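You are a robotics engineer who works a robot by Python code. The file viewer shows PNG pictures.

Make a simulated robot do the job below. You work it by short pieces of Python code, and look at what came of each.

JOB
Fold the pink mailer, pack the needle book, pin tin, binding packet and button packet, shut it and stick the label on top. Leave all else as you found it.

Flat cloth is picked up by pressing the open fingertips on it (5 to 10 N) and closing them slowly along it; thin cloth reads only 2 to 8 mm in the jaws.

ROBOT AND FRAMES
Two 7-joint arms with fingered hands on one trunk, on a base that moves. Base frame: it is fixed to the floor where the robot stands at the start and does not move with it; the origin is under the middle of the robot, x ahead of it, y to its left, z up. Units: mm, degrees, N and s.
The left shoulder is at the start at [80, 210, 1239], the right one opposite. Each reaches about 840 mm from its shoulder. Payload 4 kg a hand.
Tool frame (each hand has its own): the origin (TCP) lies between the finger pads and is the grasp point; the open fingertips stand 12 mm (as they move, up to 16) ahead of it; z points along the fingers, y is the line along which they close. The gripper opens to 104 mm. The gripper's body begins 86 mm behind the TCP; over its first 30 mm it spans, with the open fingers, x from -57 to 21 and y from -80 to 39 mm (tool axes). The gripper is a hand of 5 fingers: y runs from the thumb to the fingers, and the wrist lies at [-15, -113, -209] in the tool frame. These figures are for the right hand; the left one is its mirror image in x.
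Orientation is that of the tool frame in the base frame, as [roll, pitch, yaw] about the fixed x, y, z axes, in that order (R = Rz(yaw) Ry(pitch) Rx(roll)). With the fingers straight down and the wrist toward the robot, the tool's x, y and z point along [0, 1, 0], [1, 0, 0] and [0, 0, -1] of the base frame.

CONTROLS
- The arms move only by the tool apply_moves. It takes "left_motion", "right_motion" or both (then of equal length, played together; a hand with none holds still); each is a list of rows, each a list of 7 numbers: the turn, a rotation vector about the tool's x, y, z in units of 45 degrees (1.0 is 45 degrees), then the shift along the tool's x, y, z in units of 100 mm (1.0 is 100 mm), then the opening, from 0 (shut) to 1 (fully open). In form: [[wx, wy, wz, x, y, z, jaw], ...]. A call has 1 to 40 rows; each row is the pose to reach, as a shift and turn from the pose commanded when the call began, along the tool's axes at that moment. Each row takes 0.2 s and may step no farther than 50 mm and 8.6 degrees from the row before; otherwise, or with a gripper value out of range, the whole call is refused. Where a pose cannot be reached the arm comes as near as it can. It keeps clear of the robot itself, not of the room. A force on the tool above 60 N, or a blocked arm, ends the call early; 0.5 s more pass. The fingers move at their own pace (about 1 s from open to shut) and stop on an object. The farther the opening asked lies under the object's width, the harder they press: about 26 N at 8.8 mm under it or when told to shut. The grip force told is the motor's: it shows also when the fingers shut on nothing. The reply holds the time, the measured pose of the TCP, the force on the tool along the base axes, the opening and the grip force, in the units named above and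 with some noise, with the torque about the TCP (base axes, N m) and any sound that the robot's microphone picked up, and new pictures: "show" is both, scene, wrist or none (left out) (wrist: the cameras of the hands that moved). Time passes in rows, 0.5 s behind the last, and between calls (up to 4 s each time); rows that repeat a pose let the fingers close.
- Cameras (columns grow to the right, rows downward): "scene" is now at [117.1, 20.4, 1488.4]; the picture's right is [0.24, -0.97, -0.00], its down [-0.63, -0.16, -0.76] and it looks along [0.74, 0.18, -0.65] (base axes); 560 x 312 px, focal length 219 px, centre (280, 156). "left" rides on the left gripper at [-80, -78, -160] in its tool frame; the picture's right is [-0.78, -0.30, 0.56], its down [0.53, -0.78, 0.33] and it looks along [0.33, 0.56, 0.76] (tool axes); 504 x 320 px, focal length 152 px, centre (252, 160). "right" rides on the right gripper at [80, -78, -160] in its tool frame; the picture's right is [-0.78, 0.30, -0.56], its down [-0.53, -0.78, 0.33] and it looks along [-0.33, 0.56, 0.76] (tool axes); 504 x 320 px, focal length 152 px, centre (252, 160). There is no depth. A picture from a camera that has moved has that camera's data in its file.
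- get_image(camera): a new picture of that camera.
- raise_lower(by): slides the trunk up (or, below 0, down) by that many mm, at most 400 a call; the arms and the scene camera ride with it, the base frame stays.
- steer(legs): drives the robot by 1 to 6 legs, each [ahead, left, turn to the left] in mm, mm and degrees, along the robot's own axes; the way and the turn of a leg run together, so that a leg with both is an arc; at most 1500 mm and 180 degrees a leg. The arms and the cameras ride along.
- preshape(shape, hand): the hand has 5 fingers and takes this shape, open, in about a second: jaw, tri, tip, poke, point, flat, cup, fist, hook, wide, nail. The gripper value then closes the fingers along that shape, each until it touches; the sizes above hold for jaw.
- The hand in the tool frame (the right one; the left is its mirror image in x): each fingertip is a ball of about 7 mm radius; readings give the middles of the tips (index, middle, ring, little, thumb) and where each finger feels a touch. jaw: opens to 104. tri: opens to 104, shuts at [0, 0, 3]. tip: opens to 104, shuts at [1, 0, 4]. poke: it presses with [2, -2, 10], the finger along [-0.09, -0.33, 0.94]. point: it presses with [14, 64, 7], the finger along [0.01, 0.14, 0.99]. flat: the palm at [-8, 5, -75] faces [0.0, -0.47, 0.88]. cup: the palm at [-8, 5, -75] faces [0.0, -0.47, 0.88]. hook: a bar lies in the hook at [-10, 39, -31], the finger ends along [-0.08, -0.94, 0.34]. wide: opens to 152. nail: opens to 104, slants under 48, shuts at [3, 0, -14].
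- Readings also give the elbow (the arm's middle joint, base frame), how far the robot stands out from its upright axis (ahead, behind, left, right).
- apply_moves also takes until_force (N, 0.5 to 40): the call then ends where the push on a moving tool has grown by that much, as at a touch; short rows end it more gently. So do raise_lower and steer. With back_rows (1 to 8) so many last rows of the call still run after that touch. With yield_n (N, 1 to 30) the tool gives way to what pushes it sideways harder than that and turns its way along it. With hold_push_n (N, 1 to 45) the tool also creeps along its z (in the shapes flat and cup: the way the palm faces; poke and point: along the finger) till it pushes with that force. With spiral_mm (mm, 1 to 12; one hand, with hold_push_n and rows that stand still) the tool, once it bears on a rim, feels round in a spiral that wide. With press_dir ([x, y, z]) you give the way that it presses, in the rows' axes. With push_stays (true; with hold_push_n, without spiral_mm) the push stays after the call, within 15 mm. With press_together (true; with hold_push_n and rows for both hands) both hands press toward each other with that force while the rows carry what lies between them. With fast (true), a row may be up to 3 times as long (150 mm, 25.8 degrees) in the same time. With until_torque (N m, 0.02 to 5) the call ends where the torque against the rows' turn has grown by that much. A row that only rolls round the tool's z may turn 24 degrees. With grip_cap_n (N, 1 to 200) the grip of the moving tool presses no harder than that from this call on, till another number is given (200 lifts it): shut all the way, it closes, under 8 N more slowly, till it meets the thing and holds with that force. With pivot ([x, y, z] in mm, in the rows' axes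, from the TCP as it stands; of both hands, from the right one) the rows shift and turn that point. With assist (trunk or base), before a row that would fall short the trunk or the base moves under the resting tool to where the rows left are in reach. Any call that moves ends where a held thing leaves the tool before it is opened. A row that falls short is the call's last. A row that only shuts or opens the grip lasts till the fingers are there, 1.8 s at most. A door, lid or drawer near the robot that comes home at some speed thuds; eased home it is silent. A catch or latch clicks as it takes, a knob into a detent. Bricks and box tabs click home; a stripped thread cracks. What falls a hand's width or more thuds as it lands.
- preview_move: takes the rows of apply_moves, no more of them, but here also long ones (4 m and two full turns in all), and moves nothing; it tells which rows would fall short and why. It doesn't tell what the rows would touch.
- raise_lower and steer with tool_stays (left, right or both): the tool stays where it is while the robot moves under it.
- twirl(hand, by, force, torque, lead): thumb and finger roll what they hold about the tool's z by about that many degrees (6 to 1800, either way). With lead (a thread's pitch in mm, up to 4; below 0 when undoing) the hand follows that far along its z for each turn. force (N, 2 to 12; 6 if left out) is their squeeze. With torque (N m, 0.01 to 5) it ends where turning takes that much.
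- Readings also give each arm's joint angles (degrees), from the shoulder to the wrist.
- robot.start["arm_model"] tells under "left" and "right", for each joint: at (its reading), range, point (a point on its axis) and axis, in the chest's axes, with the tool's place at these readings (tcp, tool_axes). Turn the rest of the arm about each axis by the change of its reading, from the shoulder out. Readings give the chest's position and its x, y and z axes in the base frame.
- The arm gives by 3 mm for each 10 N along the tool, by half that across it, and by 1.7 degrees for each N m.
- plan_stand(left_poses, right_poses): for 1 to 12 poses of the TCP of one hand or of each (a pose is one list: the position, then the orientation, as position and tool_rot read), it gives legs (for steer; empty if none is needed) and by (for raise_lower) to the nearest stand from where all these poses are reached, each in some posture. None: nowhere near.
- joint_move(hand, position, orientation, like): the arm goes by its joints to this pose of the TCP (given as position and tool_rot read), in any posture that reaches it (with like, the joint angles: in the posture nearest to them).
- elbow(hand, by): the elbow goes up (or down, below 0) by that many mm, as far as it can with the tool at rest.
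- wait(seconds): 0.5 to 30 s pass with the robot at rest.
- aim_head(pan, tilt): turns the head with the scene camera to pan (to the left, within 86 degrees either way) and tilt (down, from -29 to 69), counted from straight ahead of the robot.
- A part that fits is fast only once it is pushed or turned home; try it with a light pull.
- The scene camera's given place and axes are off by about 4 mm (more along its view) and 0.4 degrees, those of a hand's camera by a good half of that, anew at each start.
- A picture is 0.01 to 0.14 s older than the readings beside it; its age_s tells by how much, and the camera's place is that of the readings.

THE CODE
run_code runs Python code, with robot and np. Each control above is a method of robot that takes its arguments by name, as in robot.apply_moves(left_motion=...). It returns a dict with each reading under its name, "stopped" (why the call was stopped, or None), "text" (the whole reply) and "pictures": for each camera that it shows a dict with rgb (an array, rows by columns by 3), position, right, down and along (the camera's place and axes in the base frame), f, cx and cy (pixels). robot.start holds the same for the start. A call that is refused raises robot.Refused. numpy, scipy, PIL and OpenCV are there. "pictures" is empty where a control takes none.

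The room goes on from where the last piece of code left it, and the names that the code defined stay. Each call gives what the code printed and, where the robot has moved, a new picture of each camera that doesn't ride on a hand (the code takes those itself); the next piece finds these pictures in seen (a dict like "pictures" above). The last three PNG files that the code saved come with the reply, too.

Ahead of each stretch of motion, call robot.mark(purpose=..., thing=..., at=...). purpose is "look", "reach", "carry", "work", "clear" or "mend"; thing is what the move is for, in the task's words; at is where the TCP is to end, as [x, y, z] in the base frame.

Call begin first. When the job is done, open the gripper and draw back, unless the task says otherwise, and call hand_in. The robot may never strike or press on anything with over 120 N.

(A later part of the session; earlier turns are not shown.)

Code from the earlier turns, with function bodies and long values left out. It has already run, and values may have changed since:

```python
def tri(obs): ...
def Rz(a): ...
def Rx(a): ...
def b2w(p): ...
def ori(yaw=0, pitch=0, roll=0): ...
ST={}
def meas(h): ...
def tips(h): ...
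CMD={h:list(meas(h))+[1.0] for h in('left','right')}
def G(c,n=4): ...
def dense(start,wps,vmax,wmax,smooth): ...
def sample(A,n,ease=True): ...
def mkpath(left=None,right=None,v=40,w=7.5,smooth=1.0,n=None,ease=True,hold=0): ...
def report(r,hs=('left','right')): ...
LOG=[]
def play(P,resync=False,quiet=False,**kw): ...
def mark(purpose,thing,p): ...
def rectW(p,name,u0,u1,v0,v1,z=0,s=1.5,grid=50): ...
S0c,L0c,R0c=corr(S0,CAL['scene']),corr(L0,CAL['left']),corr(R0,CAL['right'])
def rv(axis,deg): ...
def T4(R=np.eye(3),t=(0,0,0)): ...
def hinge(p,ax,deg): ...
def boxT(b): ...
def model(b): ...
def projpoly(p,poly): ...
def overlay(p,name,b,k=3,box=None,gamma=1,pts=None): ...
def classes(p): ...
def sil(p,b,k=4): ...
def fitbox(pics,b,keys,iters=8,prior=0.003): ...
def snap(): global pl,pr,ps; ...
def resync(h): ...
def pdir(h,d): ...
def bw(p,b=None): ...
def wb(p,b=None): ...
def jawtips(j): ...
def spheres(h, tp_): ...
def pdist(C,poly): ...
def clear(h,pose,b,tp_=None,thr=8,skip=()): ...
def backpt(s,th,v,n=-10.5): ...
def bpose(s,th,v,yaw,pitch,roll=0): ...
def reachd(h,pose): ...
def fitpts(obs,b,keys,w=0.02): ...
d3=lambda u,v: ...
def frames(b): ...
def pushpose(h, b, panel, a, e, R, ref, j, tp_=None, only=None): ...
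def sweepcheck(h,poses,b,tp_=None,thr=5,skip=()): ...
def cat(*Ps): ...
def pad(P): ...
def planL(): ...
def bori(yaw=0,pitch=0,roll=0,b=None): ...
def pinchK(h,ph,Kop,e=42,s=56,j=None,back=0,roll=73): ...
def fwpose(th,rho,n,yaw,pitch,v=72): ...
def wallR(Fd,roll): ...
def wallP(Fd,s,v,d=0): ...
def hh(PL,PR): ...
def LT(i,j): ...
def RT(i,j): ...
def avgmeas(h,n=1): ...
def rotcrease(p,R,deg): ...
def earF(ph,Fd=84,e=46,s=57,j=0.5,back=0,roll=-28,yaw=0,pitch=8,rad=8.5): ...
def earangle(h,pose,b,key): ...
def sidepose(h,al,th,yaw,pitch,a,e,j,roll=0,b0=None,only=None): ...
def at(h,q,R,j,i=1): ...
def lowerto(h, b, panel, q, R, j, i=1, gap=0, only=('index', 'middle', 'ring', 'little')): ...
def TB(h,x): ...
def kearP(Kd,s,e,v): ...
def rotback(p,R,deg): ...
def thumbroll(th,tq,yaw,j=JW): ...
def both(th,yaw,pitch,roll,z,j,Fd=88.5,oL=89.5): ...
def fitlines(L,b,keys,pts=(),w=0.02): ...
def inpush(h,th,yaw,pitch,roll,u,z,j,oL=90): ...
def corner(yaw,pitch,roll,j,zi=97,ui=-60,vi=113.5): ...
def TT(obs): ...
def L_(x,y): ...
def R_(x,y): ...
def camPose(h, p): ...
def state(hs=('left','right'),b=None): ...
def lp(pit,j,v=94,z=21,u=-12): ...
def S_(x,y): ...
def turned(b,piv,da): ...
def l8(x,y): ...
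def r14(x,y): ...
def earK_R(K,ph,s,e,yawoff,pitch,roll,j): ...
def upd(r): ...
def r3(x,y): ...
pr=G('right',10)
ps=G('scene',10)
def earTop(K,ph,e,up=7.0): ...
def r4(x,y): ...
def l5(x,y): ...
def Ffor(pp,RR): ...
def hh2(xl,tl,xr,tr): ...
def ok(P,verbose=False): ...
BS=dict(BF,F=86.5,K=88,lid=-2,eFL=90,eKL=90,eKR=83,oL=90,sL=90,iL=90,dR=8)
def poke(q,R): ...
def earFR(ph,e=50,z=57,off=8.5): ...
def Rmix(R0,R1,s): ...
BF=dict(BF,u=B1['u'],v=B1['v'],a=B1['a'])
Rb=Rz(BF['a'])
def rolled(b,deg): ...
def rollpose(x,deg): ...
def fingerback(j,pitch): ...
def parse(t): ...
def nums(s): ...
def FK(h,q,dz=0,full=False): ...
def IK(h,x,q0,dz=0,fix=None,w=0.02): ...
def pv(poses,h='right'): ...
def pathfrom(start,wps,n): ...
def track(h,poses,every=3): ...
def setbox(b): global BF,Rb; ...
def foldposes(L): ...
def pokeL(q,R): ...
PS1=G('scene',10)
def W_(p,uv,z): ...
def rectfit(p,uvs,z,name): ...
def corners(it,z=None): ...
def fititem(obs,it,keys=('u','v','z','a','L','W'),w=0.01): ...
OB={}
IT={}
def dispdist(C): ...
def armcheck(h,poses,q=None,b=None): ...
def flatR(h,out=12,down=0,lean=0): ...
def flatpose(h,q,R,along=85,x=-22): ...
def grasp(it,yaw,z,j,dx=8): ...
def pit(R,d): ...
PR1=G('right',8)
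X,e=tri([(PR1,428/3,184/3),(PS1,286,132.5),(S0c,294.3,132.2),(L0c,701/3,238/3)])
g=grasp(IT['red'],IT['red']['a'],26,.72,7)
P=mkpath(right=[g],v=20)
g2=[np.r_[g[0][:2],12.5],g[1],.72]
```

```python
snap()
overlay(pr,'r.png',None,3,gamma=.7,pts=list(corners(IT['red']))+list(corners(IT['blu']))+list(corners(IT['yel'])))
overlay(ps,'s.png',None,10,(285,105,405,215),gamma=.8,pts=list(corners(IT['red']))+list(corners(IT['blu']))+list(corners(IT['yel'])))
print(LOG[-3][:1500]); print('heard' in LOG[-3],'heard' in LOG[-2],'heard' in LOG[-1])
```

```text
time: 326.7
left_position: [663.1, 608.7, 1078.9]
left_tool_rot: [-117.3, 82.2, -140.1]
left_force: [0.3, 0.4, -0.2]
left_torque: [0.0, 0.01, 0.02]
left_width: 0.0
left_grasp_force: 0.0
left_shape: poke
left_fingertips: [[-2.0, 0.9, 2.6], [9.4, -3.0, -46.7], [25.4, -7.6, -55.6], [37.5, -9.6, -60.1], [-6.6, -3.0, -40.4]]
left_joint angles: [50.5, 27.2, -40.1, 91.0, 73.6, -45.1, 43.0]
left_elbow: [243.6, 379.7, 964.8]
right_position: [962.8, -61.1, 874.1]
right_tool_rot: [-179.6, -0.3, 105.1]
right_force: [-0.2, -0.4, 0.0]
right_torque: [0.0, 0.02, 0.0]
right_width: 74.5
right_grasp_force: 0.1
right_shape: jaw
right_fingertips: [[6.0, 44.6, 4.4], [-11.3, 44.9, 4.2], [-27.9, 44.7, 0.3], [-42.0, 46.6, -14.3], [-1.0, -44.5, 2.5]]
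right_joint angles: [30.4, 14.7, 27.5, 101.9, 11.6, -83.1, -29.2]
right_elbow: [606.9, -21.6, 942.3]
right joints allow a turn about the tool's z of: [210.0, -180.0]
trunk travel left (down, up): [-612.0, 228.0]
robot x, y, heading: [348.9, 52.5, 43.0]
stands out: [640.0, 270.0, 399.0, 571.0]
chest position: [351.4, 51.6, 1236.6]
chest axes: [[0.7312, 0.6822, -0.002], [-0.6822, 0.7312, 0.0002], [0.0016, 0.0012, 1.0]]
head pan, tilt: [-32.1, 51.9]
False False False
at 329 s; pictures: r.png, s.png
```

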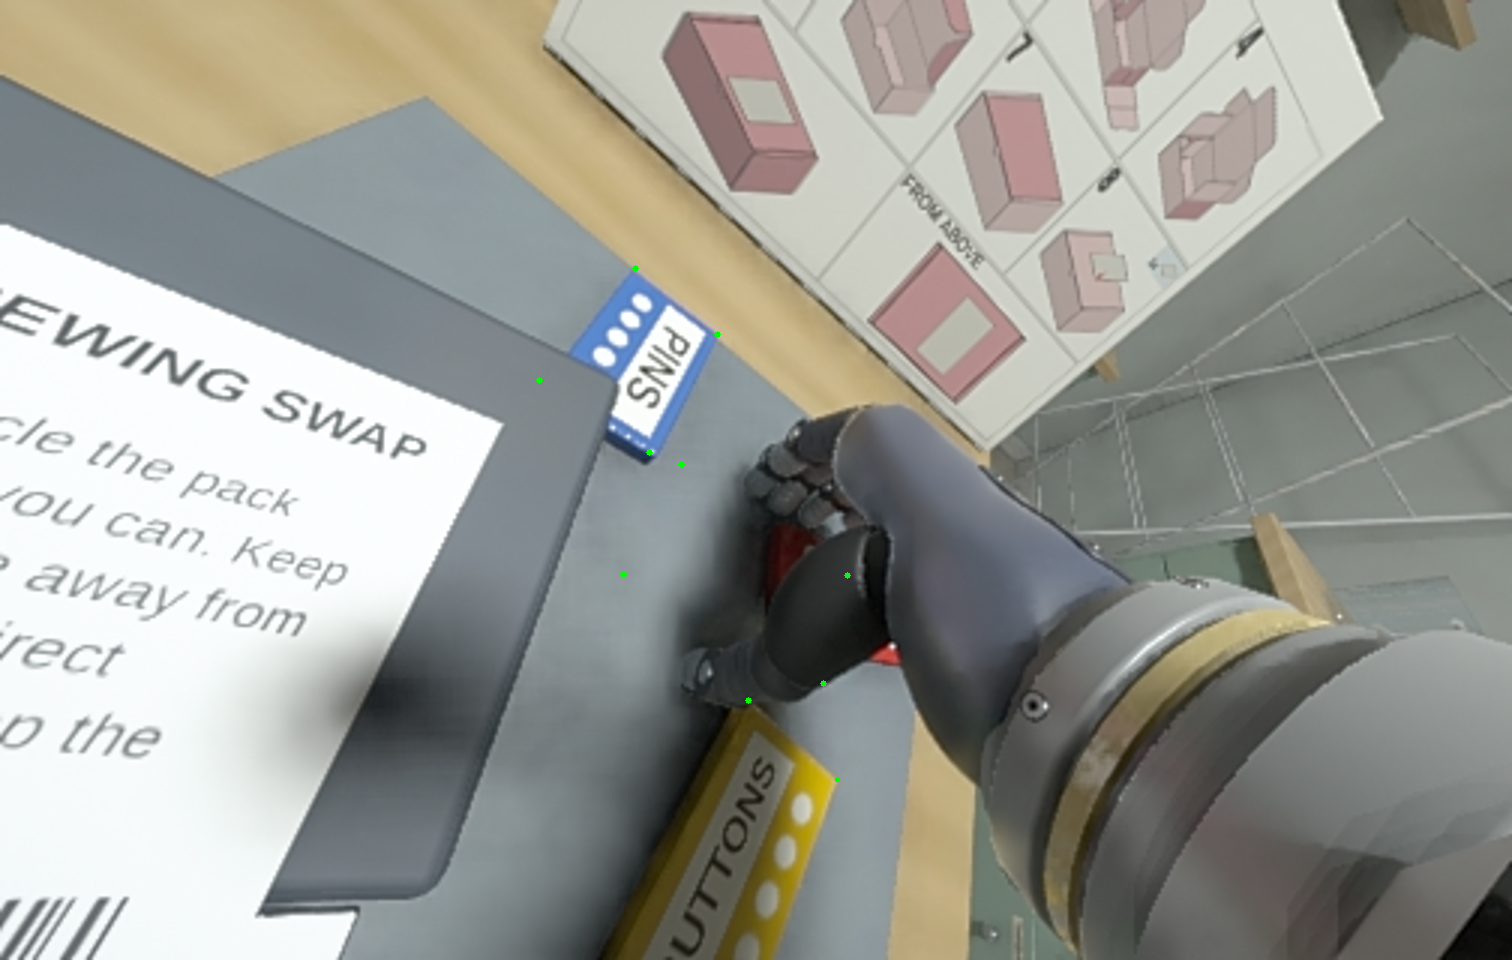

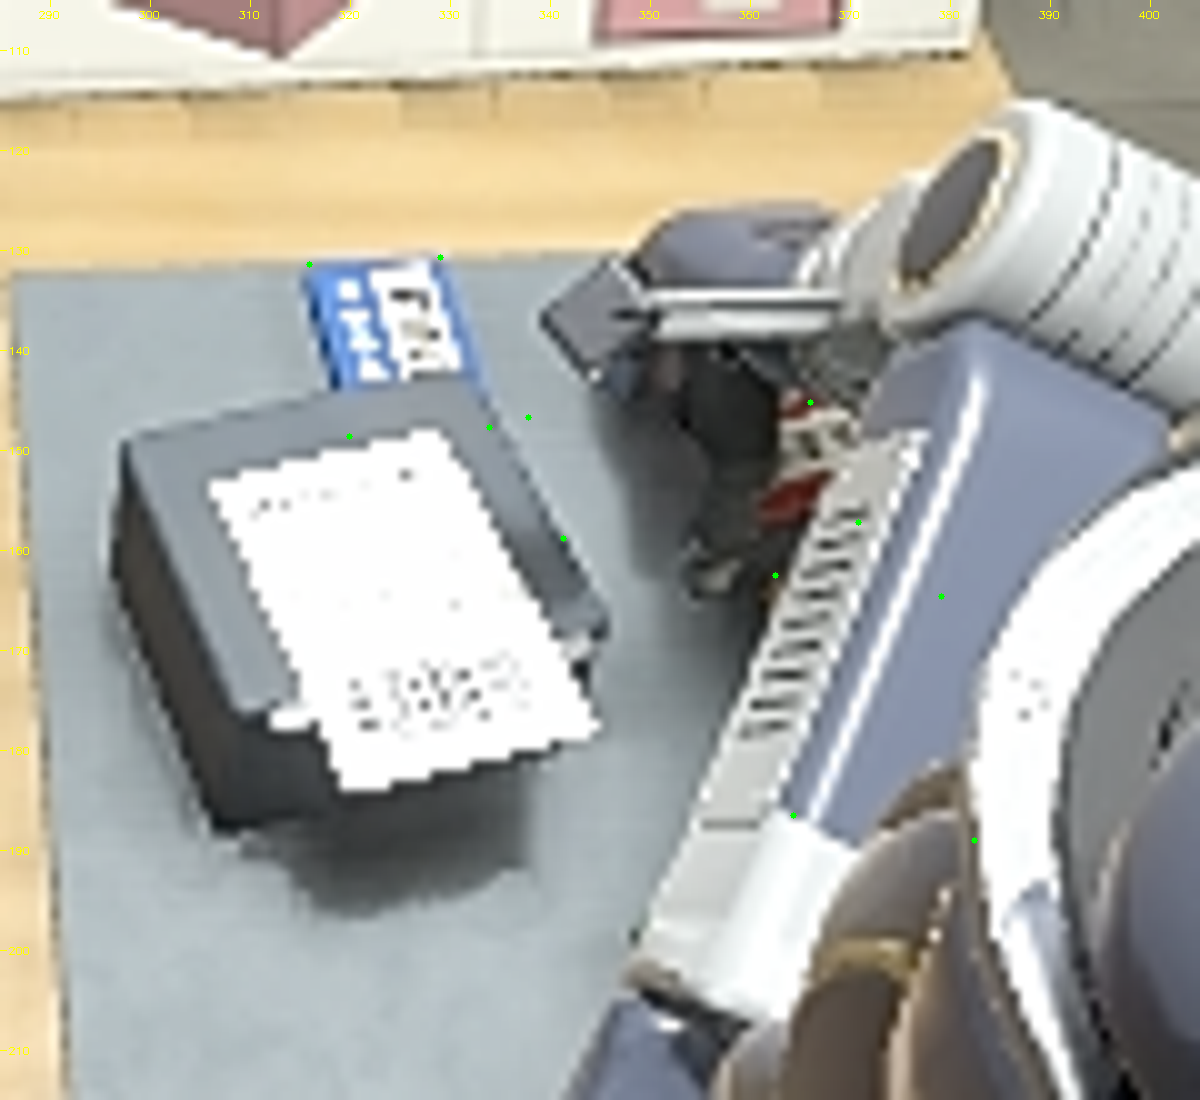

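```python
print(W_(pr,(257.5,174.7),17),W_(pr,(300,221.5),17),W_(pr,(290,220),17),W_(pr,(255,200),17),W_(ps,(361,157),17),W_(ps,(368,153.7),17))
overlay(pr,'r.png',None,14,(235,155,320,240),gamma=.5)
```

```text
[-191.85117475 -538.12838256   17.        ] [-261.31986032 -609.8727491    17.        ] [-257.16447809 -588.64283254   17.        ] [-226.9033648  -529.39254609   17.        ] [-245.57649482 -528.94014746   17.        ] [-247.84491757 -559.92672317   17.        ]
at 329 s; pictures: r.png
```

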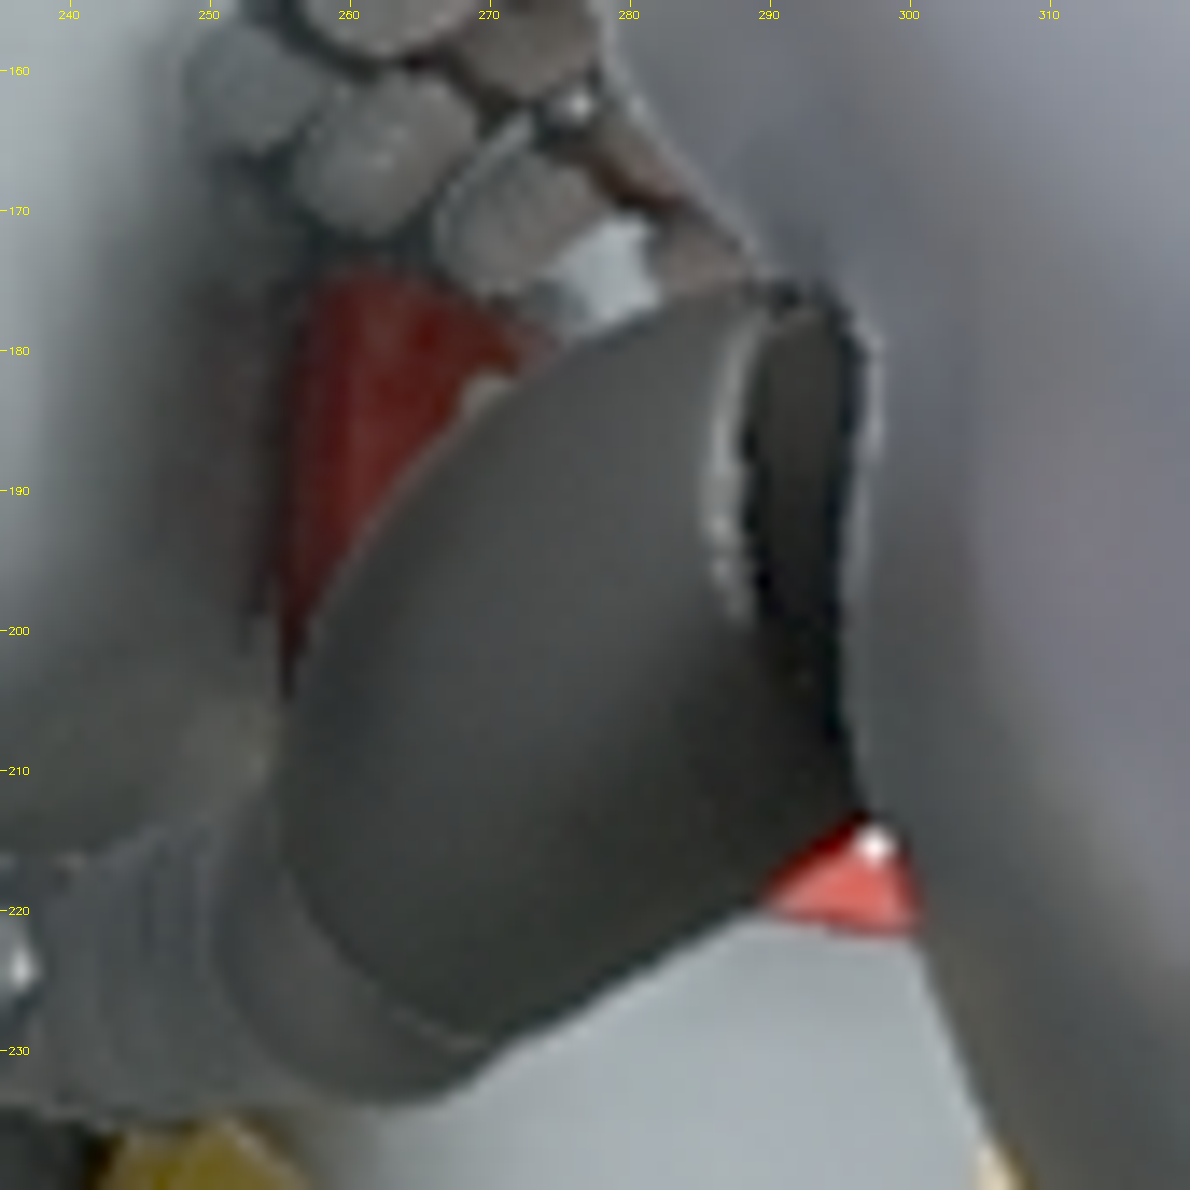

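```python
IT['red'].update(u=-228,v=-583.5,a=-11.5)
g=grasp(IT['red'],IT['red']['a'],52,.76,7); p,R=CMD['right'][:2]
P=mkpath(right=[[p+[0,0,26],R,.76],[g[0]+[3,20,4],Rmix(R,g[1],.75),.76],g],v=25,smooth=.6)
if ok(P):
    mark('mend','needle book',g[0])
    r=play(P); snap(); overlay(pr,'r.png',None,6,(165,110,320,290),gamma=.7,pts=list(corners(IT['red']))+list(corners(IT['yel'])))
```

```text
t 330.2 stopped: None
  left p [ 23.  178.1 229. ] err [-0.2  1.8  2.2] aerr 0.5 F [ 0.3 -0.1  0.4] T [-0.01 -0.01  0.01] w 0.0 g 0.1 q [ 50.  27. -40.  91.  74. -45.  43.] elb [-440.  295.  115.]
  right p [-228.5 -578.2   49.8] err [-1.9 -1.6 -2.2] aerr 0.5 F [-0.5  0.8  0. ] T [ 0.   -0.03 -0.01] w 78.8 g 0.0 q [ 44.  29.  28.  90.  18. -96. -54.] elb [-406. -314.  114.]
  > right joints allow a turn about the tool's z of: [220.0, -150.0]
at 330 s; pictures: scene, r.png
```

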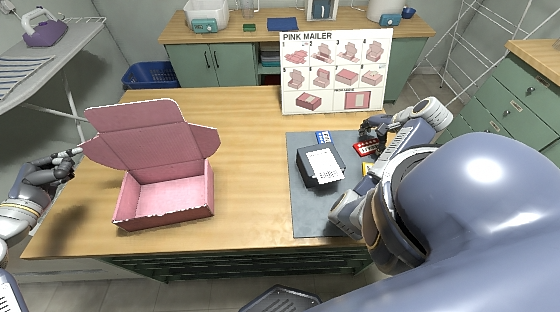

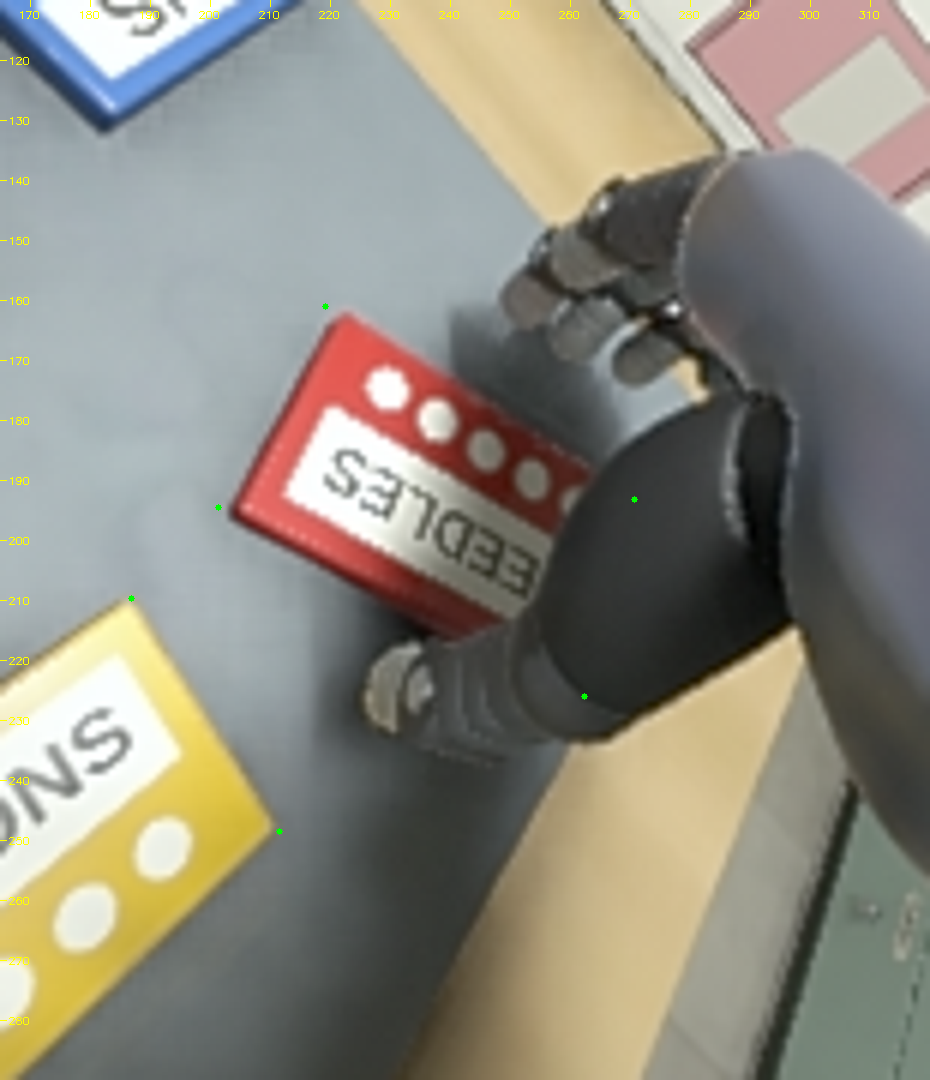

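```python
print(W_(pr,(222.3,161.5),17),W_(pr,(204,195.3),17))
IT['red'].update(u=-228.3,v=-587)
g=grasp(IT['red'],IT['red']['a'],28,.72,8); g[0]=g[0]+[1,0,0]
mark('reach','needle book',g[0]-[0,0,6])
r=play(mkpath(right=[g],v=15,ease=False),quiet=True)
r=play(mkpath(right=[[g[0]-[0,0,9],g[1],.72]],n=2,ease=False),until_force=3)
snap(); overlay(pr,'r.png',None,6,(165,110,320,290),gamma=.7,pts=list(corners(IT['red']))+list(corners(IT['yel'])))
```

```text
[-189.90061188 -543.4474822    17.        ] [-244.32524748 -531.35042666   17.        ]
t 332.1 stopped: stopped in row 2 (right hand): the force on the tool changed by as much as was asked; the commanded pose now lies on the row's line, as far along as the tool got
  left p [ 23.1 178.  228.9] err [-0.1  1.7  2.1] aerr 0.5 F [ 0.7  0.6 -0.3] T [-0.03  0.01 -0.02] w 0.0 g 0.0 q [ 50.  27. -40.  91.  74. -45.  43.] elb [-440.  295.  115.]
  right p [-226.  -580.    20.8] err [0. 0. 0.] aerr 0.0 F [-0.5 -0.1 -0.2] T [-0.03 -0.03 -0.02] w 77.0 g 0.1 q [ 44.  27.  29.  86.  19. -91. -57.] elb [-413. -303.  110.]
  > right_touch: [-, [-7.4, 44.2, 12.0], -, -, -]
  > right joints allow a turn about the tool's z of: [220.0, -140.0]
  > stopped in row 2 (right hand): the force on the tool changed by as much as was asked; the commanded pose now lies on the row's line, as far along as the tool got
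at 332 s; pictures: scene, r.png
```

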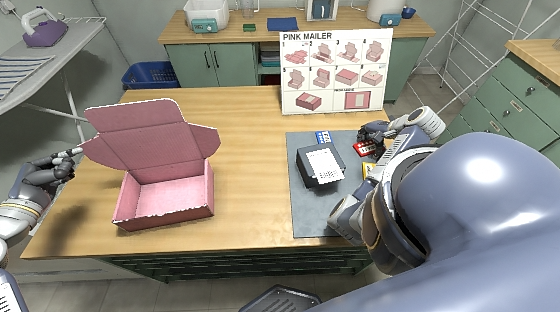

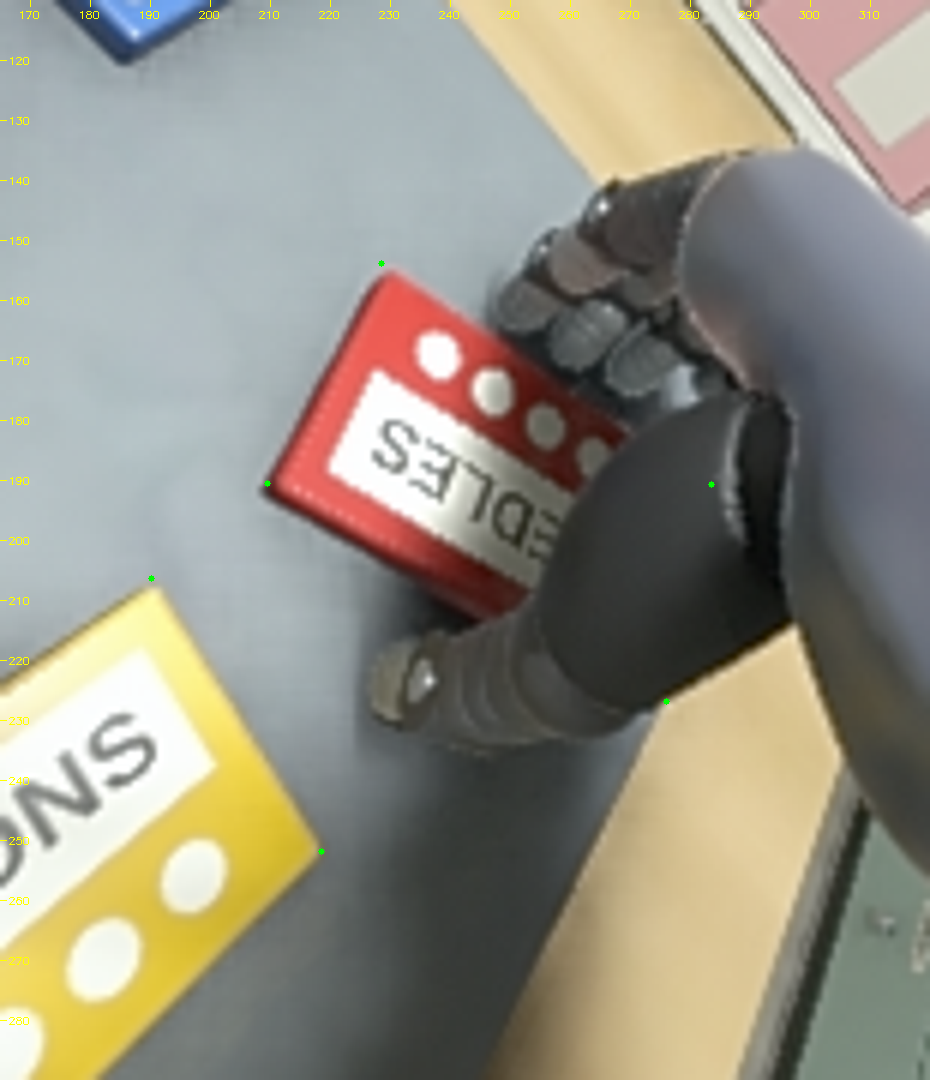

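```python
p,R=CMD['right'][:2]; R1=pit(R,1.7); p1=p+[0,0,-1.0]
P={'right':[[p1,R1,.55],[p1,R1,.35],[p1,R1,.35]]}
r=play(P,grip_cap_n=12)
print([t.round(1).tolist() for t in tips('right')])
```

```text
t 333.8 stopped: None
  left p [ 22.9 178.4 228.9] err [-0.2  2.1  2.1] aerr 0.5 F [-0.4 -0.  -0.6] T [ 0.01 -0.02  0.03] w 0.0 g 0.0 q [ 50.  27. -40.  91.  74. -45.  43.] elb [-440.  295.  115.]
  right p [-226.4 -579.9   21.1] err [-0.4  0.1  1.3] aerr 0.5 F [-0.3 -1.5  2.6] T [0.02 0.1  0.02] w 48.6 g 11.7 q [ 44.  26.  29.  87.  20. -90. -58.] elb [-415. -301.  111.]
  > left_mean force: [-0.05, -0.15, 0.12]
  > right_mean force: [-0.75, -0.75, 2.31]
  > right_touch: [[6.5, 24.0, 4.0], [-11.0, 25.0, 3.7], [-28.3, 24.5, 1.1], -, [0.7, -32.7, 4.8]]
  > right joints allow a turn about the tool's z of: [220.0, -140.0]
[[-196.2, -580.0, 17.2], [-198.9, -596.4, 18.5], [-202.9, -613.9, 21.5], [-209.7, -626.0, 33.7], [-261.7, -572.8, 17.2]]
at 334 s; pictures: scene
```

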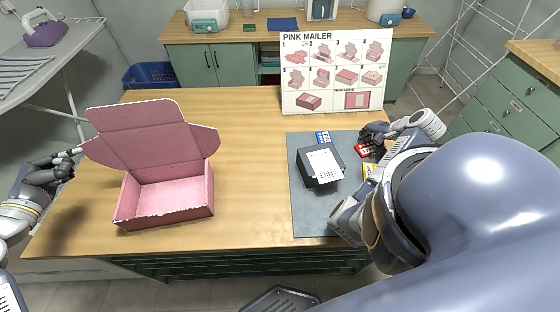

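```python
TLP=np.array(ST['left_fingertips'])*[-1,1,1]
def itempts(x,off,Lx,Ly):
    return np.array([x[0]+x[1]@(np.array(off)+[sx*Lx/2,sy*Ly/2,5]) for sx in(-1,-.5,0,.5,1) for sy in(-1,0,1)])
def carrycheck(P,off,Lx,Ly,jr,skip=4):
    md=mb=mh=999; w={}
    D=sample(dense(CMD['right'],P['right'],40,8,0)[0],60,False)
    for x in D[skip:]:
        C=itempts(x,off,Lx,Ly); md=min(md,dispdist(C).min()); mb=min(mb,min(pdist(C,v).min() for k,v in model(BS).items() if k!='bottom'))
        mh=min(mh,hh2(CMD['left'],TLP,x,jawtips(jr))[0])
        for k,v in clear('right',[x[0],x[1],jr],BS,None,14,skip=('bottom',)).items():
            if 'table' not in k: w[k]=min(w.get(k,99),v)
    print(len(P['right']),'rows; item-disp %.0f item-box %.0f hands %.0f'%(md,mb,mh),w)
p,R,j=CMD['right']
Rpl=bori(90,1.7,0)
def placepose(uc,vc,z,off,R): 
    q=bw([uc,vc,0],BF)-R@np.array([off[0],off[1],0]); return [np.r_[q[:2],z],R,.35]
offr=(-8,-4,7); xp=placepose(-2,38,32,offr,Rpl)
wr=[[p+[0,0,30],R,j],[p+[5,25,95],pit(R,4),j],[np.array([-205,-380,128.]),ori(22,9,0),j],[bw([-55,-170,128],BF),ori(56,9,0),j],[bw([-22,-25,122],BF),bori(88,5,0),j],[np.r_[xp[0][:2]+Rb[:2,:2]@[-2,-14],88],Rpl,j],[np.r_[xp[0][:2],55],Rpl,j],xp]
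P=mkpath(right=wr,v=44,w=8,smooth=.8)
carrycheck(P,offr,102,55,.52); armcheck('right',P['right']); print(ok(P))
```

```text
21 rows; item-disp 24 item-box 21 hands 94 {'middle>sL': 13, 'middle>iL': 12}
right forearm to disp 52 table 43 box 28; q6 -114..-73 q end [-22.  43. -10.  60.  33. -73. -42.]
True
at 334 s; pictures: scene
```

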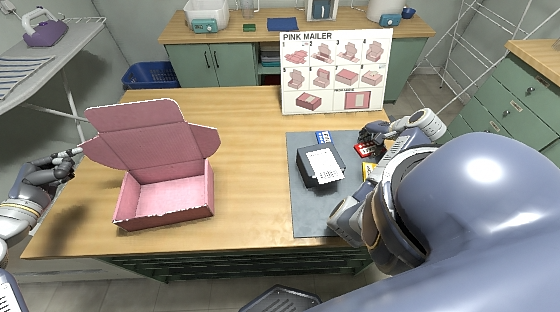

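```python
wr[1]=[p+[5,25,98],pit(R,8),j]; wr[2]=[np.array([-205,-380,132.]),ori(22,11,0),j]
P=mkpath(right=wr,v=44,w=8,smooth=.8)
if ok(P):
    mark('carry','needle book',xp[0]-[0,0,16])
    r=play(P); print(ST['right_width'],ST['right_touch']); snap()
    overlay(pr,'r.png',BS,3,gamma=.7); overlay(ps,'s.png',BS,6,(60,85,260,250))
```

```text
t 338.5 stopped: None
  left p [ 24.3 179.  226. ] err [ 1.1  2.7 -0.8] aerr 0.5 F [ 0.2 -0.2 -0.3] T [0.01 0.   0.  ] w 0.0 g 0.1 q [ 51.  27. -40.  91.  74. -45.  43.] elb [-439.  292.  113.]
  right p [-57.6 110.   28.9] err [ 0.3  3.2 -3.1] aerr 0.4 F [ 0.3 -0.1 -0.3] T [ 0.01 -0.02  0.02] w 47.3 g 11.8 q [-22.  43. -10.  60.  32. -73. -42.] elb [-329. -159.  152.]
  > right_touch: [[5.8, 24.9, 4.3], [-11.5, 24.9, 4.2], [-28.0, 24.5, 1.8], -, [-0.6, -31.6, 3.5]]
  > right joints allow a turn about the tool's z of: [140.0, -50.0]
47.3 [[5.8, 24.9, 4.3], [-11.5, 24.9, 4.2], [-28.0, 24.5, 1.8], None, [-0.6, -31.6, 3.5]]
at 338 s; pictures: scene, r.png, s.png
```

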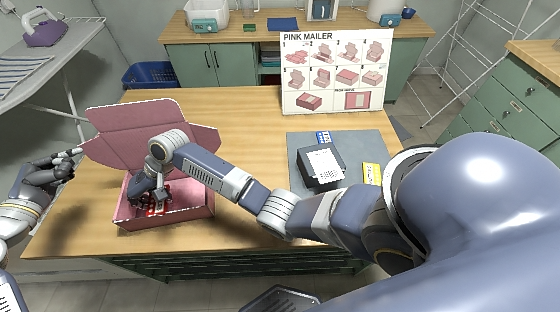

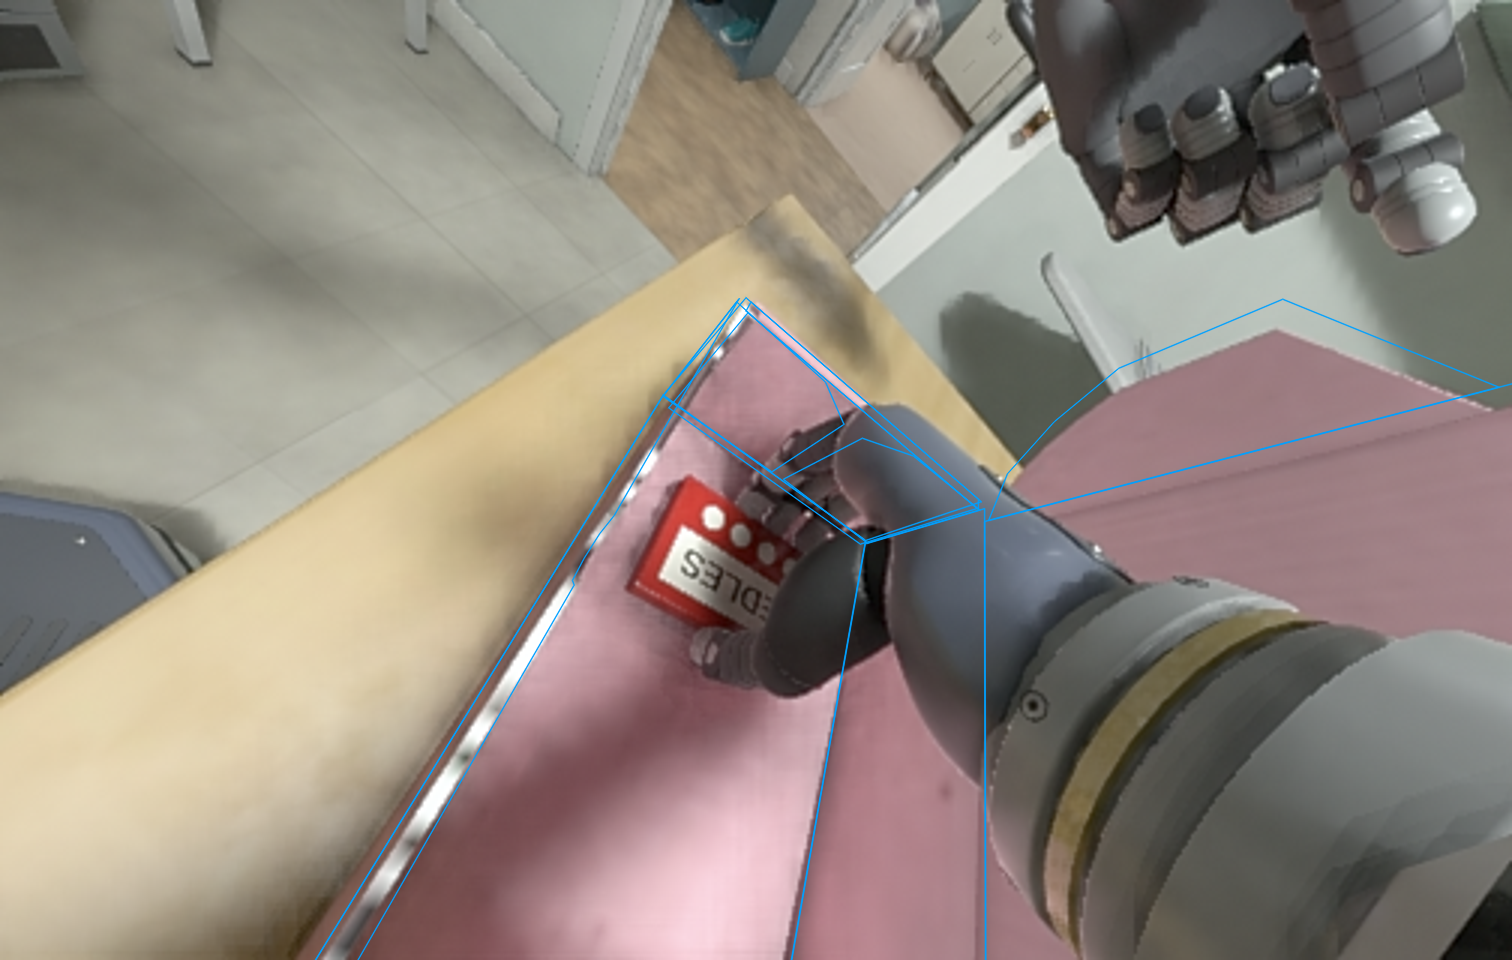

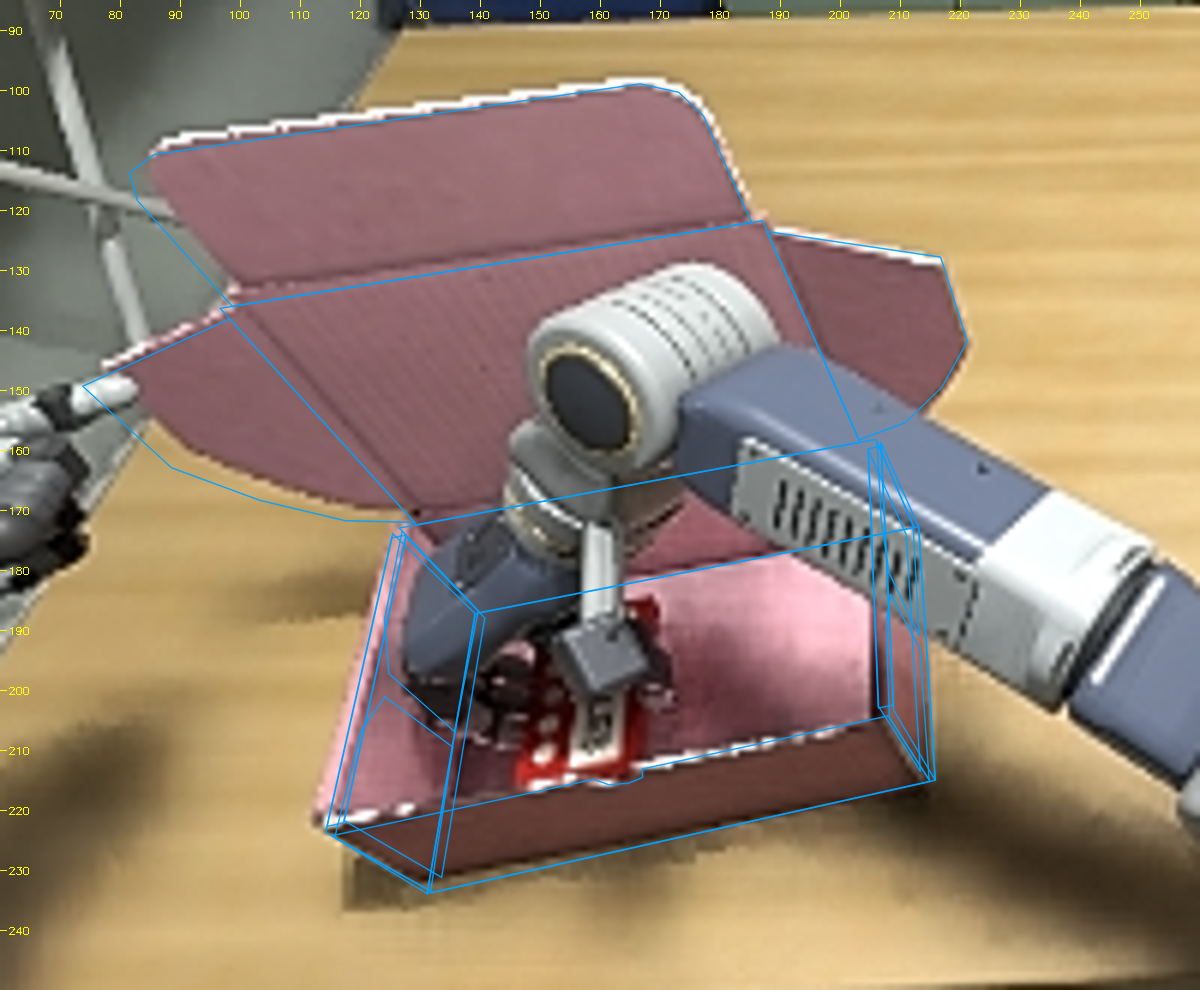

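```python
def setdown(zlow,n=4):
    p,R,j=CMD['right']
    return play(mkpath(right=[[np.r_[p[:2],zlow],R,j]],n=n,ease=False),until_force=3)
r=setdown(11)
p,R,j=CMD['right']; print('down at',meas('right')[0].round(1))
g=grasp(IT['blu'],IT['blu']['a']+90,58,.7,7)
wr=[[p+[0,0,8],R,.66],[p+[0,0,45],R,.66],[p+Rb@np.array([-3,-18,0.])+[0,0,84],R,.66],[bw([-25,-60,120],BF),bori(90,5,0),.68],[bw([-25,-200,122],BF),ori(68,8,0),.7],[np.array([-118,-380,118.]),ori(64,5,0),.7],[g[0]+[0,12,30],g[1],.7],g]
P=mkpath(right=wr,v=44,w=8,smooth=.8); P['right']=[[p,R,.66]]+P['right']
sweepcheck('right',P['right'][1:],BS,None,18); armcheck('right',P['right']); print(ok(P))
```

```text
t 339.9 stopped: stopped in row 4 (right hand): the force on the tool changed by as much as was asked; the commanded pose now lies on the row's line, as far along as the tool got
  left p [ 24.4 179.  226.1] err [ 1.2  2.7 -0.7] aerr 0.5 F [0.6 0.2 0.2] T [ 0.   -0.01  0.01] w 0.0 g 0.0 q [ 51.  27. -40.  91.  74. -45.  43.] elb [-441.  297.  114.]
  right p [-57.6 110.6  16.9] err [0. 0. 0.] aerr 0.0 F [-0.5 -0.6  0.9] T [-0.04 -0.03 -0.02] w 47.3 g 11.9 q [-22.  42. -10.  59.  32. -71. -43.] elb [-332. -159.  148.]
  > right_touch: [[5.7, 25.2, 3.6], [-11.1, 24.8, 4.7], [-28.1, 25.0, 1.1], -, [0.0, -31.2, 2.6]]
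  > right joints allow a turn about the tool's z of: [130.0, -50.0]
  > stopped in row 4 (right hand): the force on the tool changed by as much as was asked; the commanded pose now lies on the row's line, as far along as the tool got
down at [-57.6 110.6  16.9]
right 19 rows; near: {'indextip>bottom': (7, 0), 'middletip>bottom': (7, 0), 'ringtip>bottom': (11, 0), 'thumbtip>bottom': (5, 0), 'middle>eFL': (10, 1), 'middle>eKL': (10, 1), 'ring>eKL': (12, 1), 'middle>oL': (11, 1), 'index>sL': (12, 1), 'middle>sL': (7, 1), 'ring>sL': (10, 1), 'index>iL': (10, 1), 'middle>iL': (5, 1), 'ring>iL': (8, 1), 'indextip>table': (10, 0), 'middletip>table': (9, 0), 'ringtip>table': (13, 0), 'thumbtip>table': (8, 0), 'index>eFL': (14, 1), 'indextip>eFL': (18, 1), 'middletip>eFL': (16, 1), 'middletip>eKL': (16, 1), 'ringtip>eKL': (16, 1), 'index>oL': (17, 1), 'ring>oL': (14, 1), 'little>sL': (17, 1), 'indextip>iL': (14, 1), 'middletip>iL': (12, 1), 'ringtip>iL': (12, 1), 'little>iL': (15, 1), 'littletip>iL': (16, 1), 'indextip>sL': (18, 2), 'middletip>sL': (15, 2), 'ringtip>sL': (15, 2)}
right forearm to disp 38 table 52 box 28; q6 -115..-71 q end [  53.   48.  -16.   57.   51. -109.  -91.]
True
at 340 s; pictures: scene
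```

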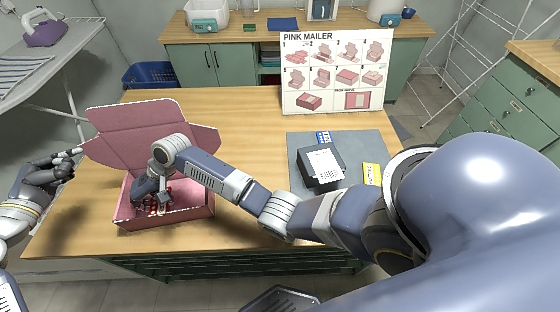

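```python
p=p+Rb@np.array([0,-2.,0])
wr=[[p+[0,0,8],R,.62],[p+[0,0,42],R,.62],[p+Rb@np.array([-3,-20,0.])+[0,0,84],R,.62],[bw([-25,-60,120],BF),bori(90,5,0),.68],[bw([-25,-200,120],BF),ori(68,9,0),.7],[np.array([-112,-380,112.]),ori(64,7,0),.7],[g[0]+[0,12,26],pit(g[1],2),.7],g]
P=mkpath(right=wr,v=44,w=8,smooth=.8); P['right']=[[p,R,.62]]+P['right']
sweepcheck('right',P['right'][8:],BS,None,25)
if ok(P):
    mark('clear','needle book',wr[2][0])
    r=play({'right':P['right'][:6]},quiet=True) if False else None
    mark('reach','pin tin',g[0])
    r=play(P); snap()
    overlay(pr,'r.png',None,3,gamma=.7,pts=list(corners(IT['blu']))); overlay(ps,'s.png',BS,3)
```

```text
right 11 rows; near: {'thumbtip>disp': (16, 5)}
t 344.2 stopped: None
  left p [ 23.9 178.2 227.3] err [0.7 2.  0.5] aerr 0.5 F [-0.3 -0.2  0.9] T [ 0.01 -0.01  0.01] w 0.0 g 0.2 q [ 51.  27. -40.  91.  74. -45.  43.] elb [-436.  298.  114.]
  right p [-118.8 -476.5   52.9] err [ 2.4 -5.  -5.1] aerr 0.4 F [ 0.1  0.1 -0.3] T [0.01 0.   0.01] w 74.0 g 0.1 q [  58.   50.  -26.   56.   59. -105.  -89.] elb [-399. -416.  179.]
  > right joints allow a turn about the tool's z of: [270.0, -90.0]
at 344 s; pictures: scene, r.png, s.png
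```

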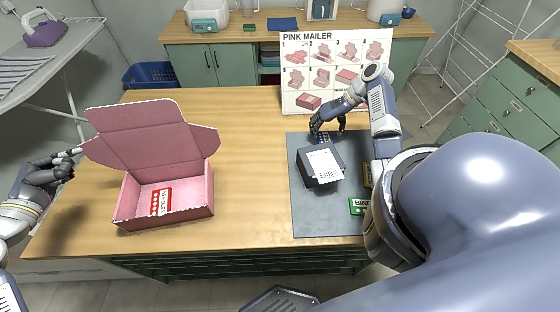

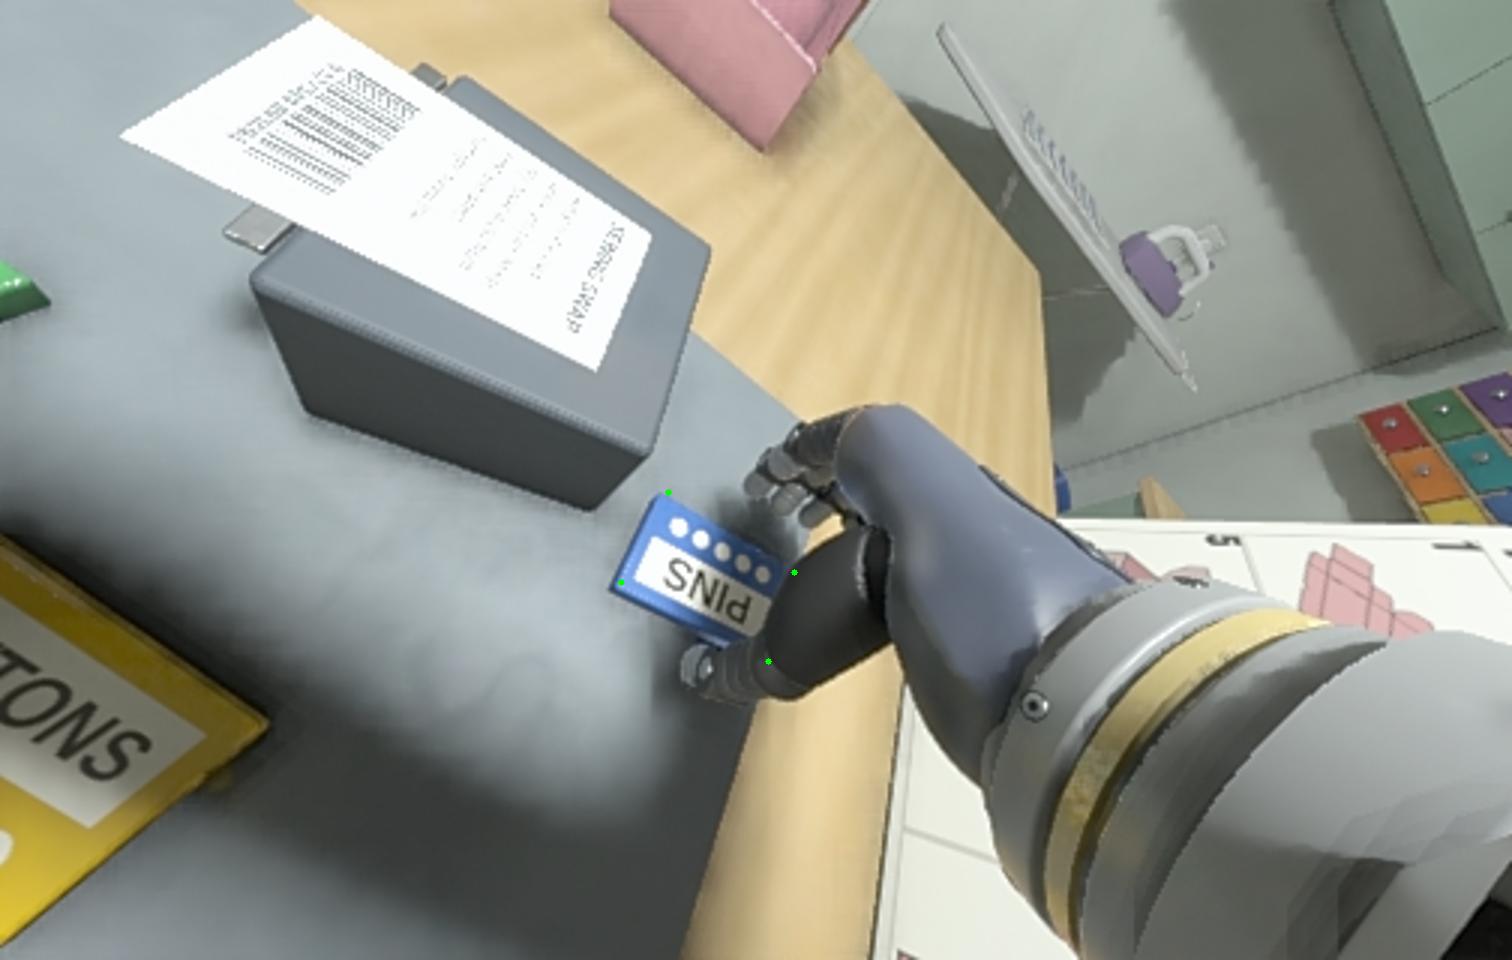

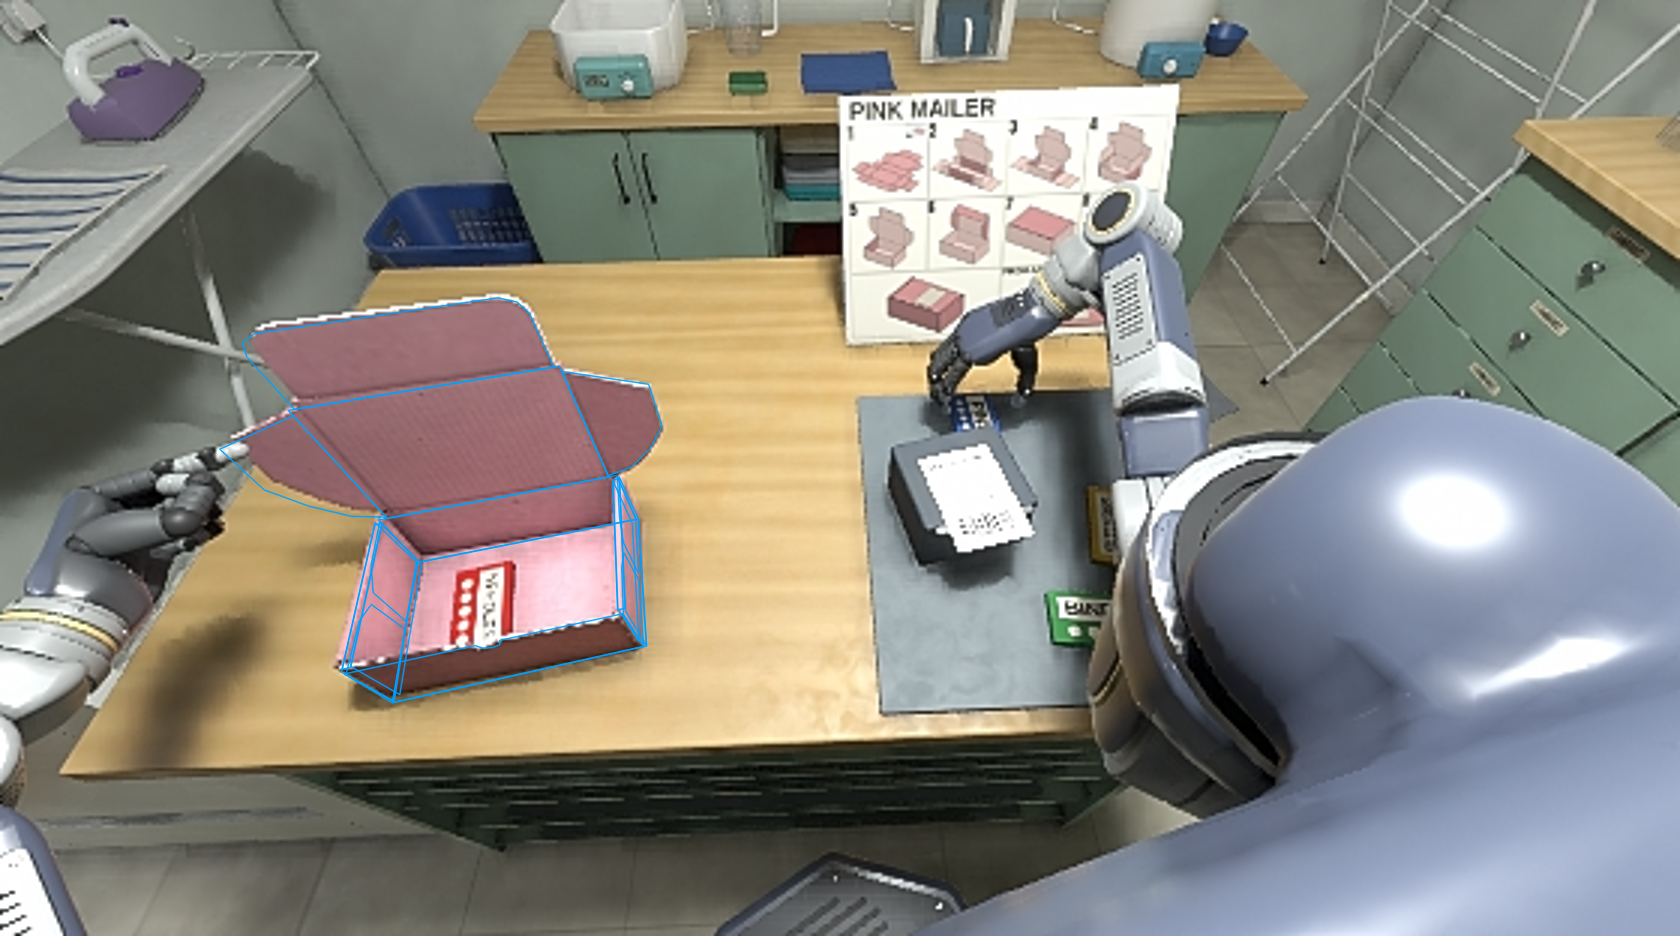

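```python
PR2=G('right',8)
a_,b_=W_(PR2,(661/3,492/3),17),W_(PR2,(614/3,585/3),17); print(a_,b_)
Rt=Rz(IT['blu']['a']); c=(a_+b_)/2+Rt@np.array([42,0,0]); print(c,IT['blu']['u'],IT['blu']['v'])
def descend(it,yaw,j,bias,dx=8):
    g=grasp(it,yaw,27,j,dx); g[1]=pit(g[1],1.5); g[0]=g[0]-bias
    r=play(mkpath(right=[g],v=15,ease=False),quiet=True)
    if r['stopped']: report(r); return r
    return play(mkpath(right=[[g[0]-[0,0,10],g[1],j]],n=3,ease=False),until_force=3)
IT['blu'].update(u=c[0],v=c[1])
bias=meas('right')[0]-CMD['right'][0]
r=descend(IT['blu'],IT['blu']['a']+90,.68,bias*.8)
snap(); overlay(pr,'r.png',None,6,(165,110,320,290),gamma=.7,pts=list(corners(IT['blu'])))
```

```text
[-144.9598819  -433.39799171   17.        ] [-167.53369832 -478.54936333   17.        ]
[-119.02985736 -475.43902922   17.        ] -114.98655472081877 -474.7523153026019
t 346.3 stopped: stopped in row 3 (right hand): the force on the tool changed by as much as was asked; the commanded pose now lies on the row's line, as far along as the tool got
  left p [ 24.1 178.2 227.1] err [0.9 1.9 0.3] aerr 0.5 F [-0.4  0.6 -1.2] T [ 0.01  0.   -0.03] w 0.0 g 0.0 q [ 50.  27. -40.  91.  74. -45.  43.] elb [-436.  298.  114.]
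  right p [-126.6 -471.4   21.9] err [0. 0. 0.] aerr 0.0 F [ 0.7  1.  -0.2] T [-0.01 -0.01 -0.01] w 72.1 g 0.1 q [  59.   47.  -26.   55.   58. -103.  -93.] elb [-404. -410.  166.]
  > right joints allow a turn about the tool's z of: [270.0, -90.0]
  > stopped in row 3 (right hand): the force on the tool changed by as much as was asked; the commanded pose now lies on the row's line, as far along as the tool got
at 346 s; pictures: scene, r.png
```

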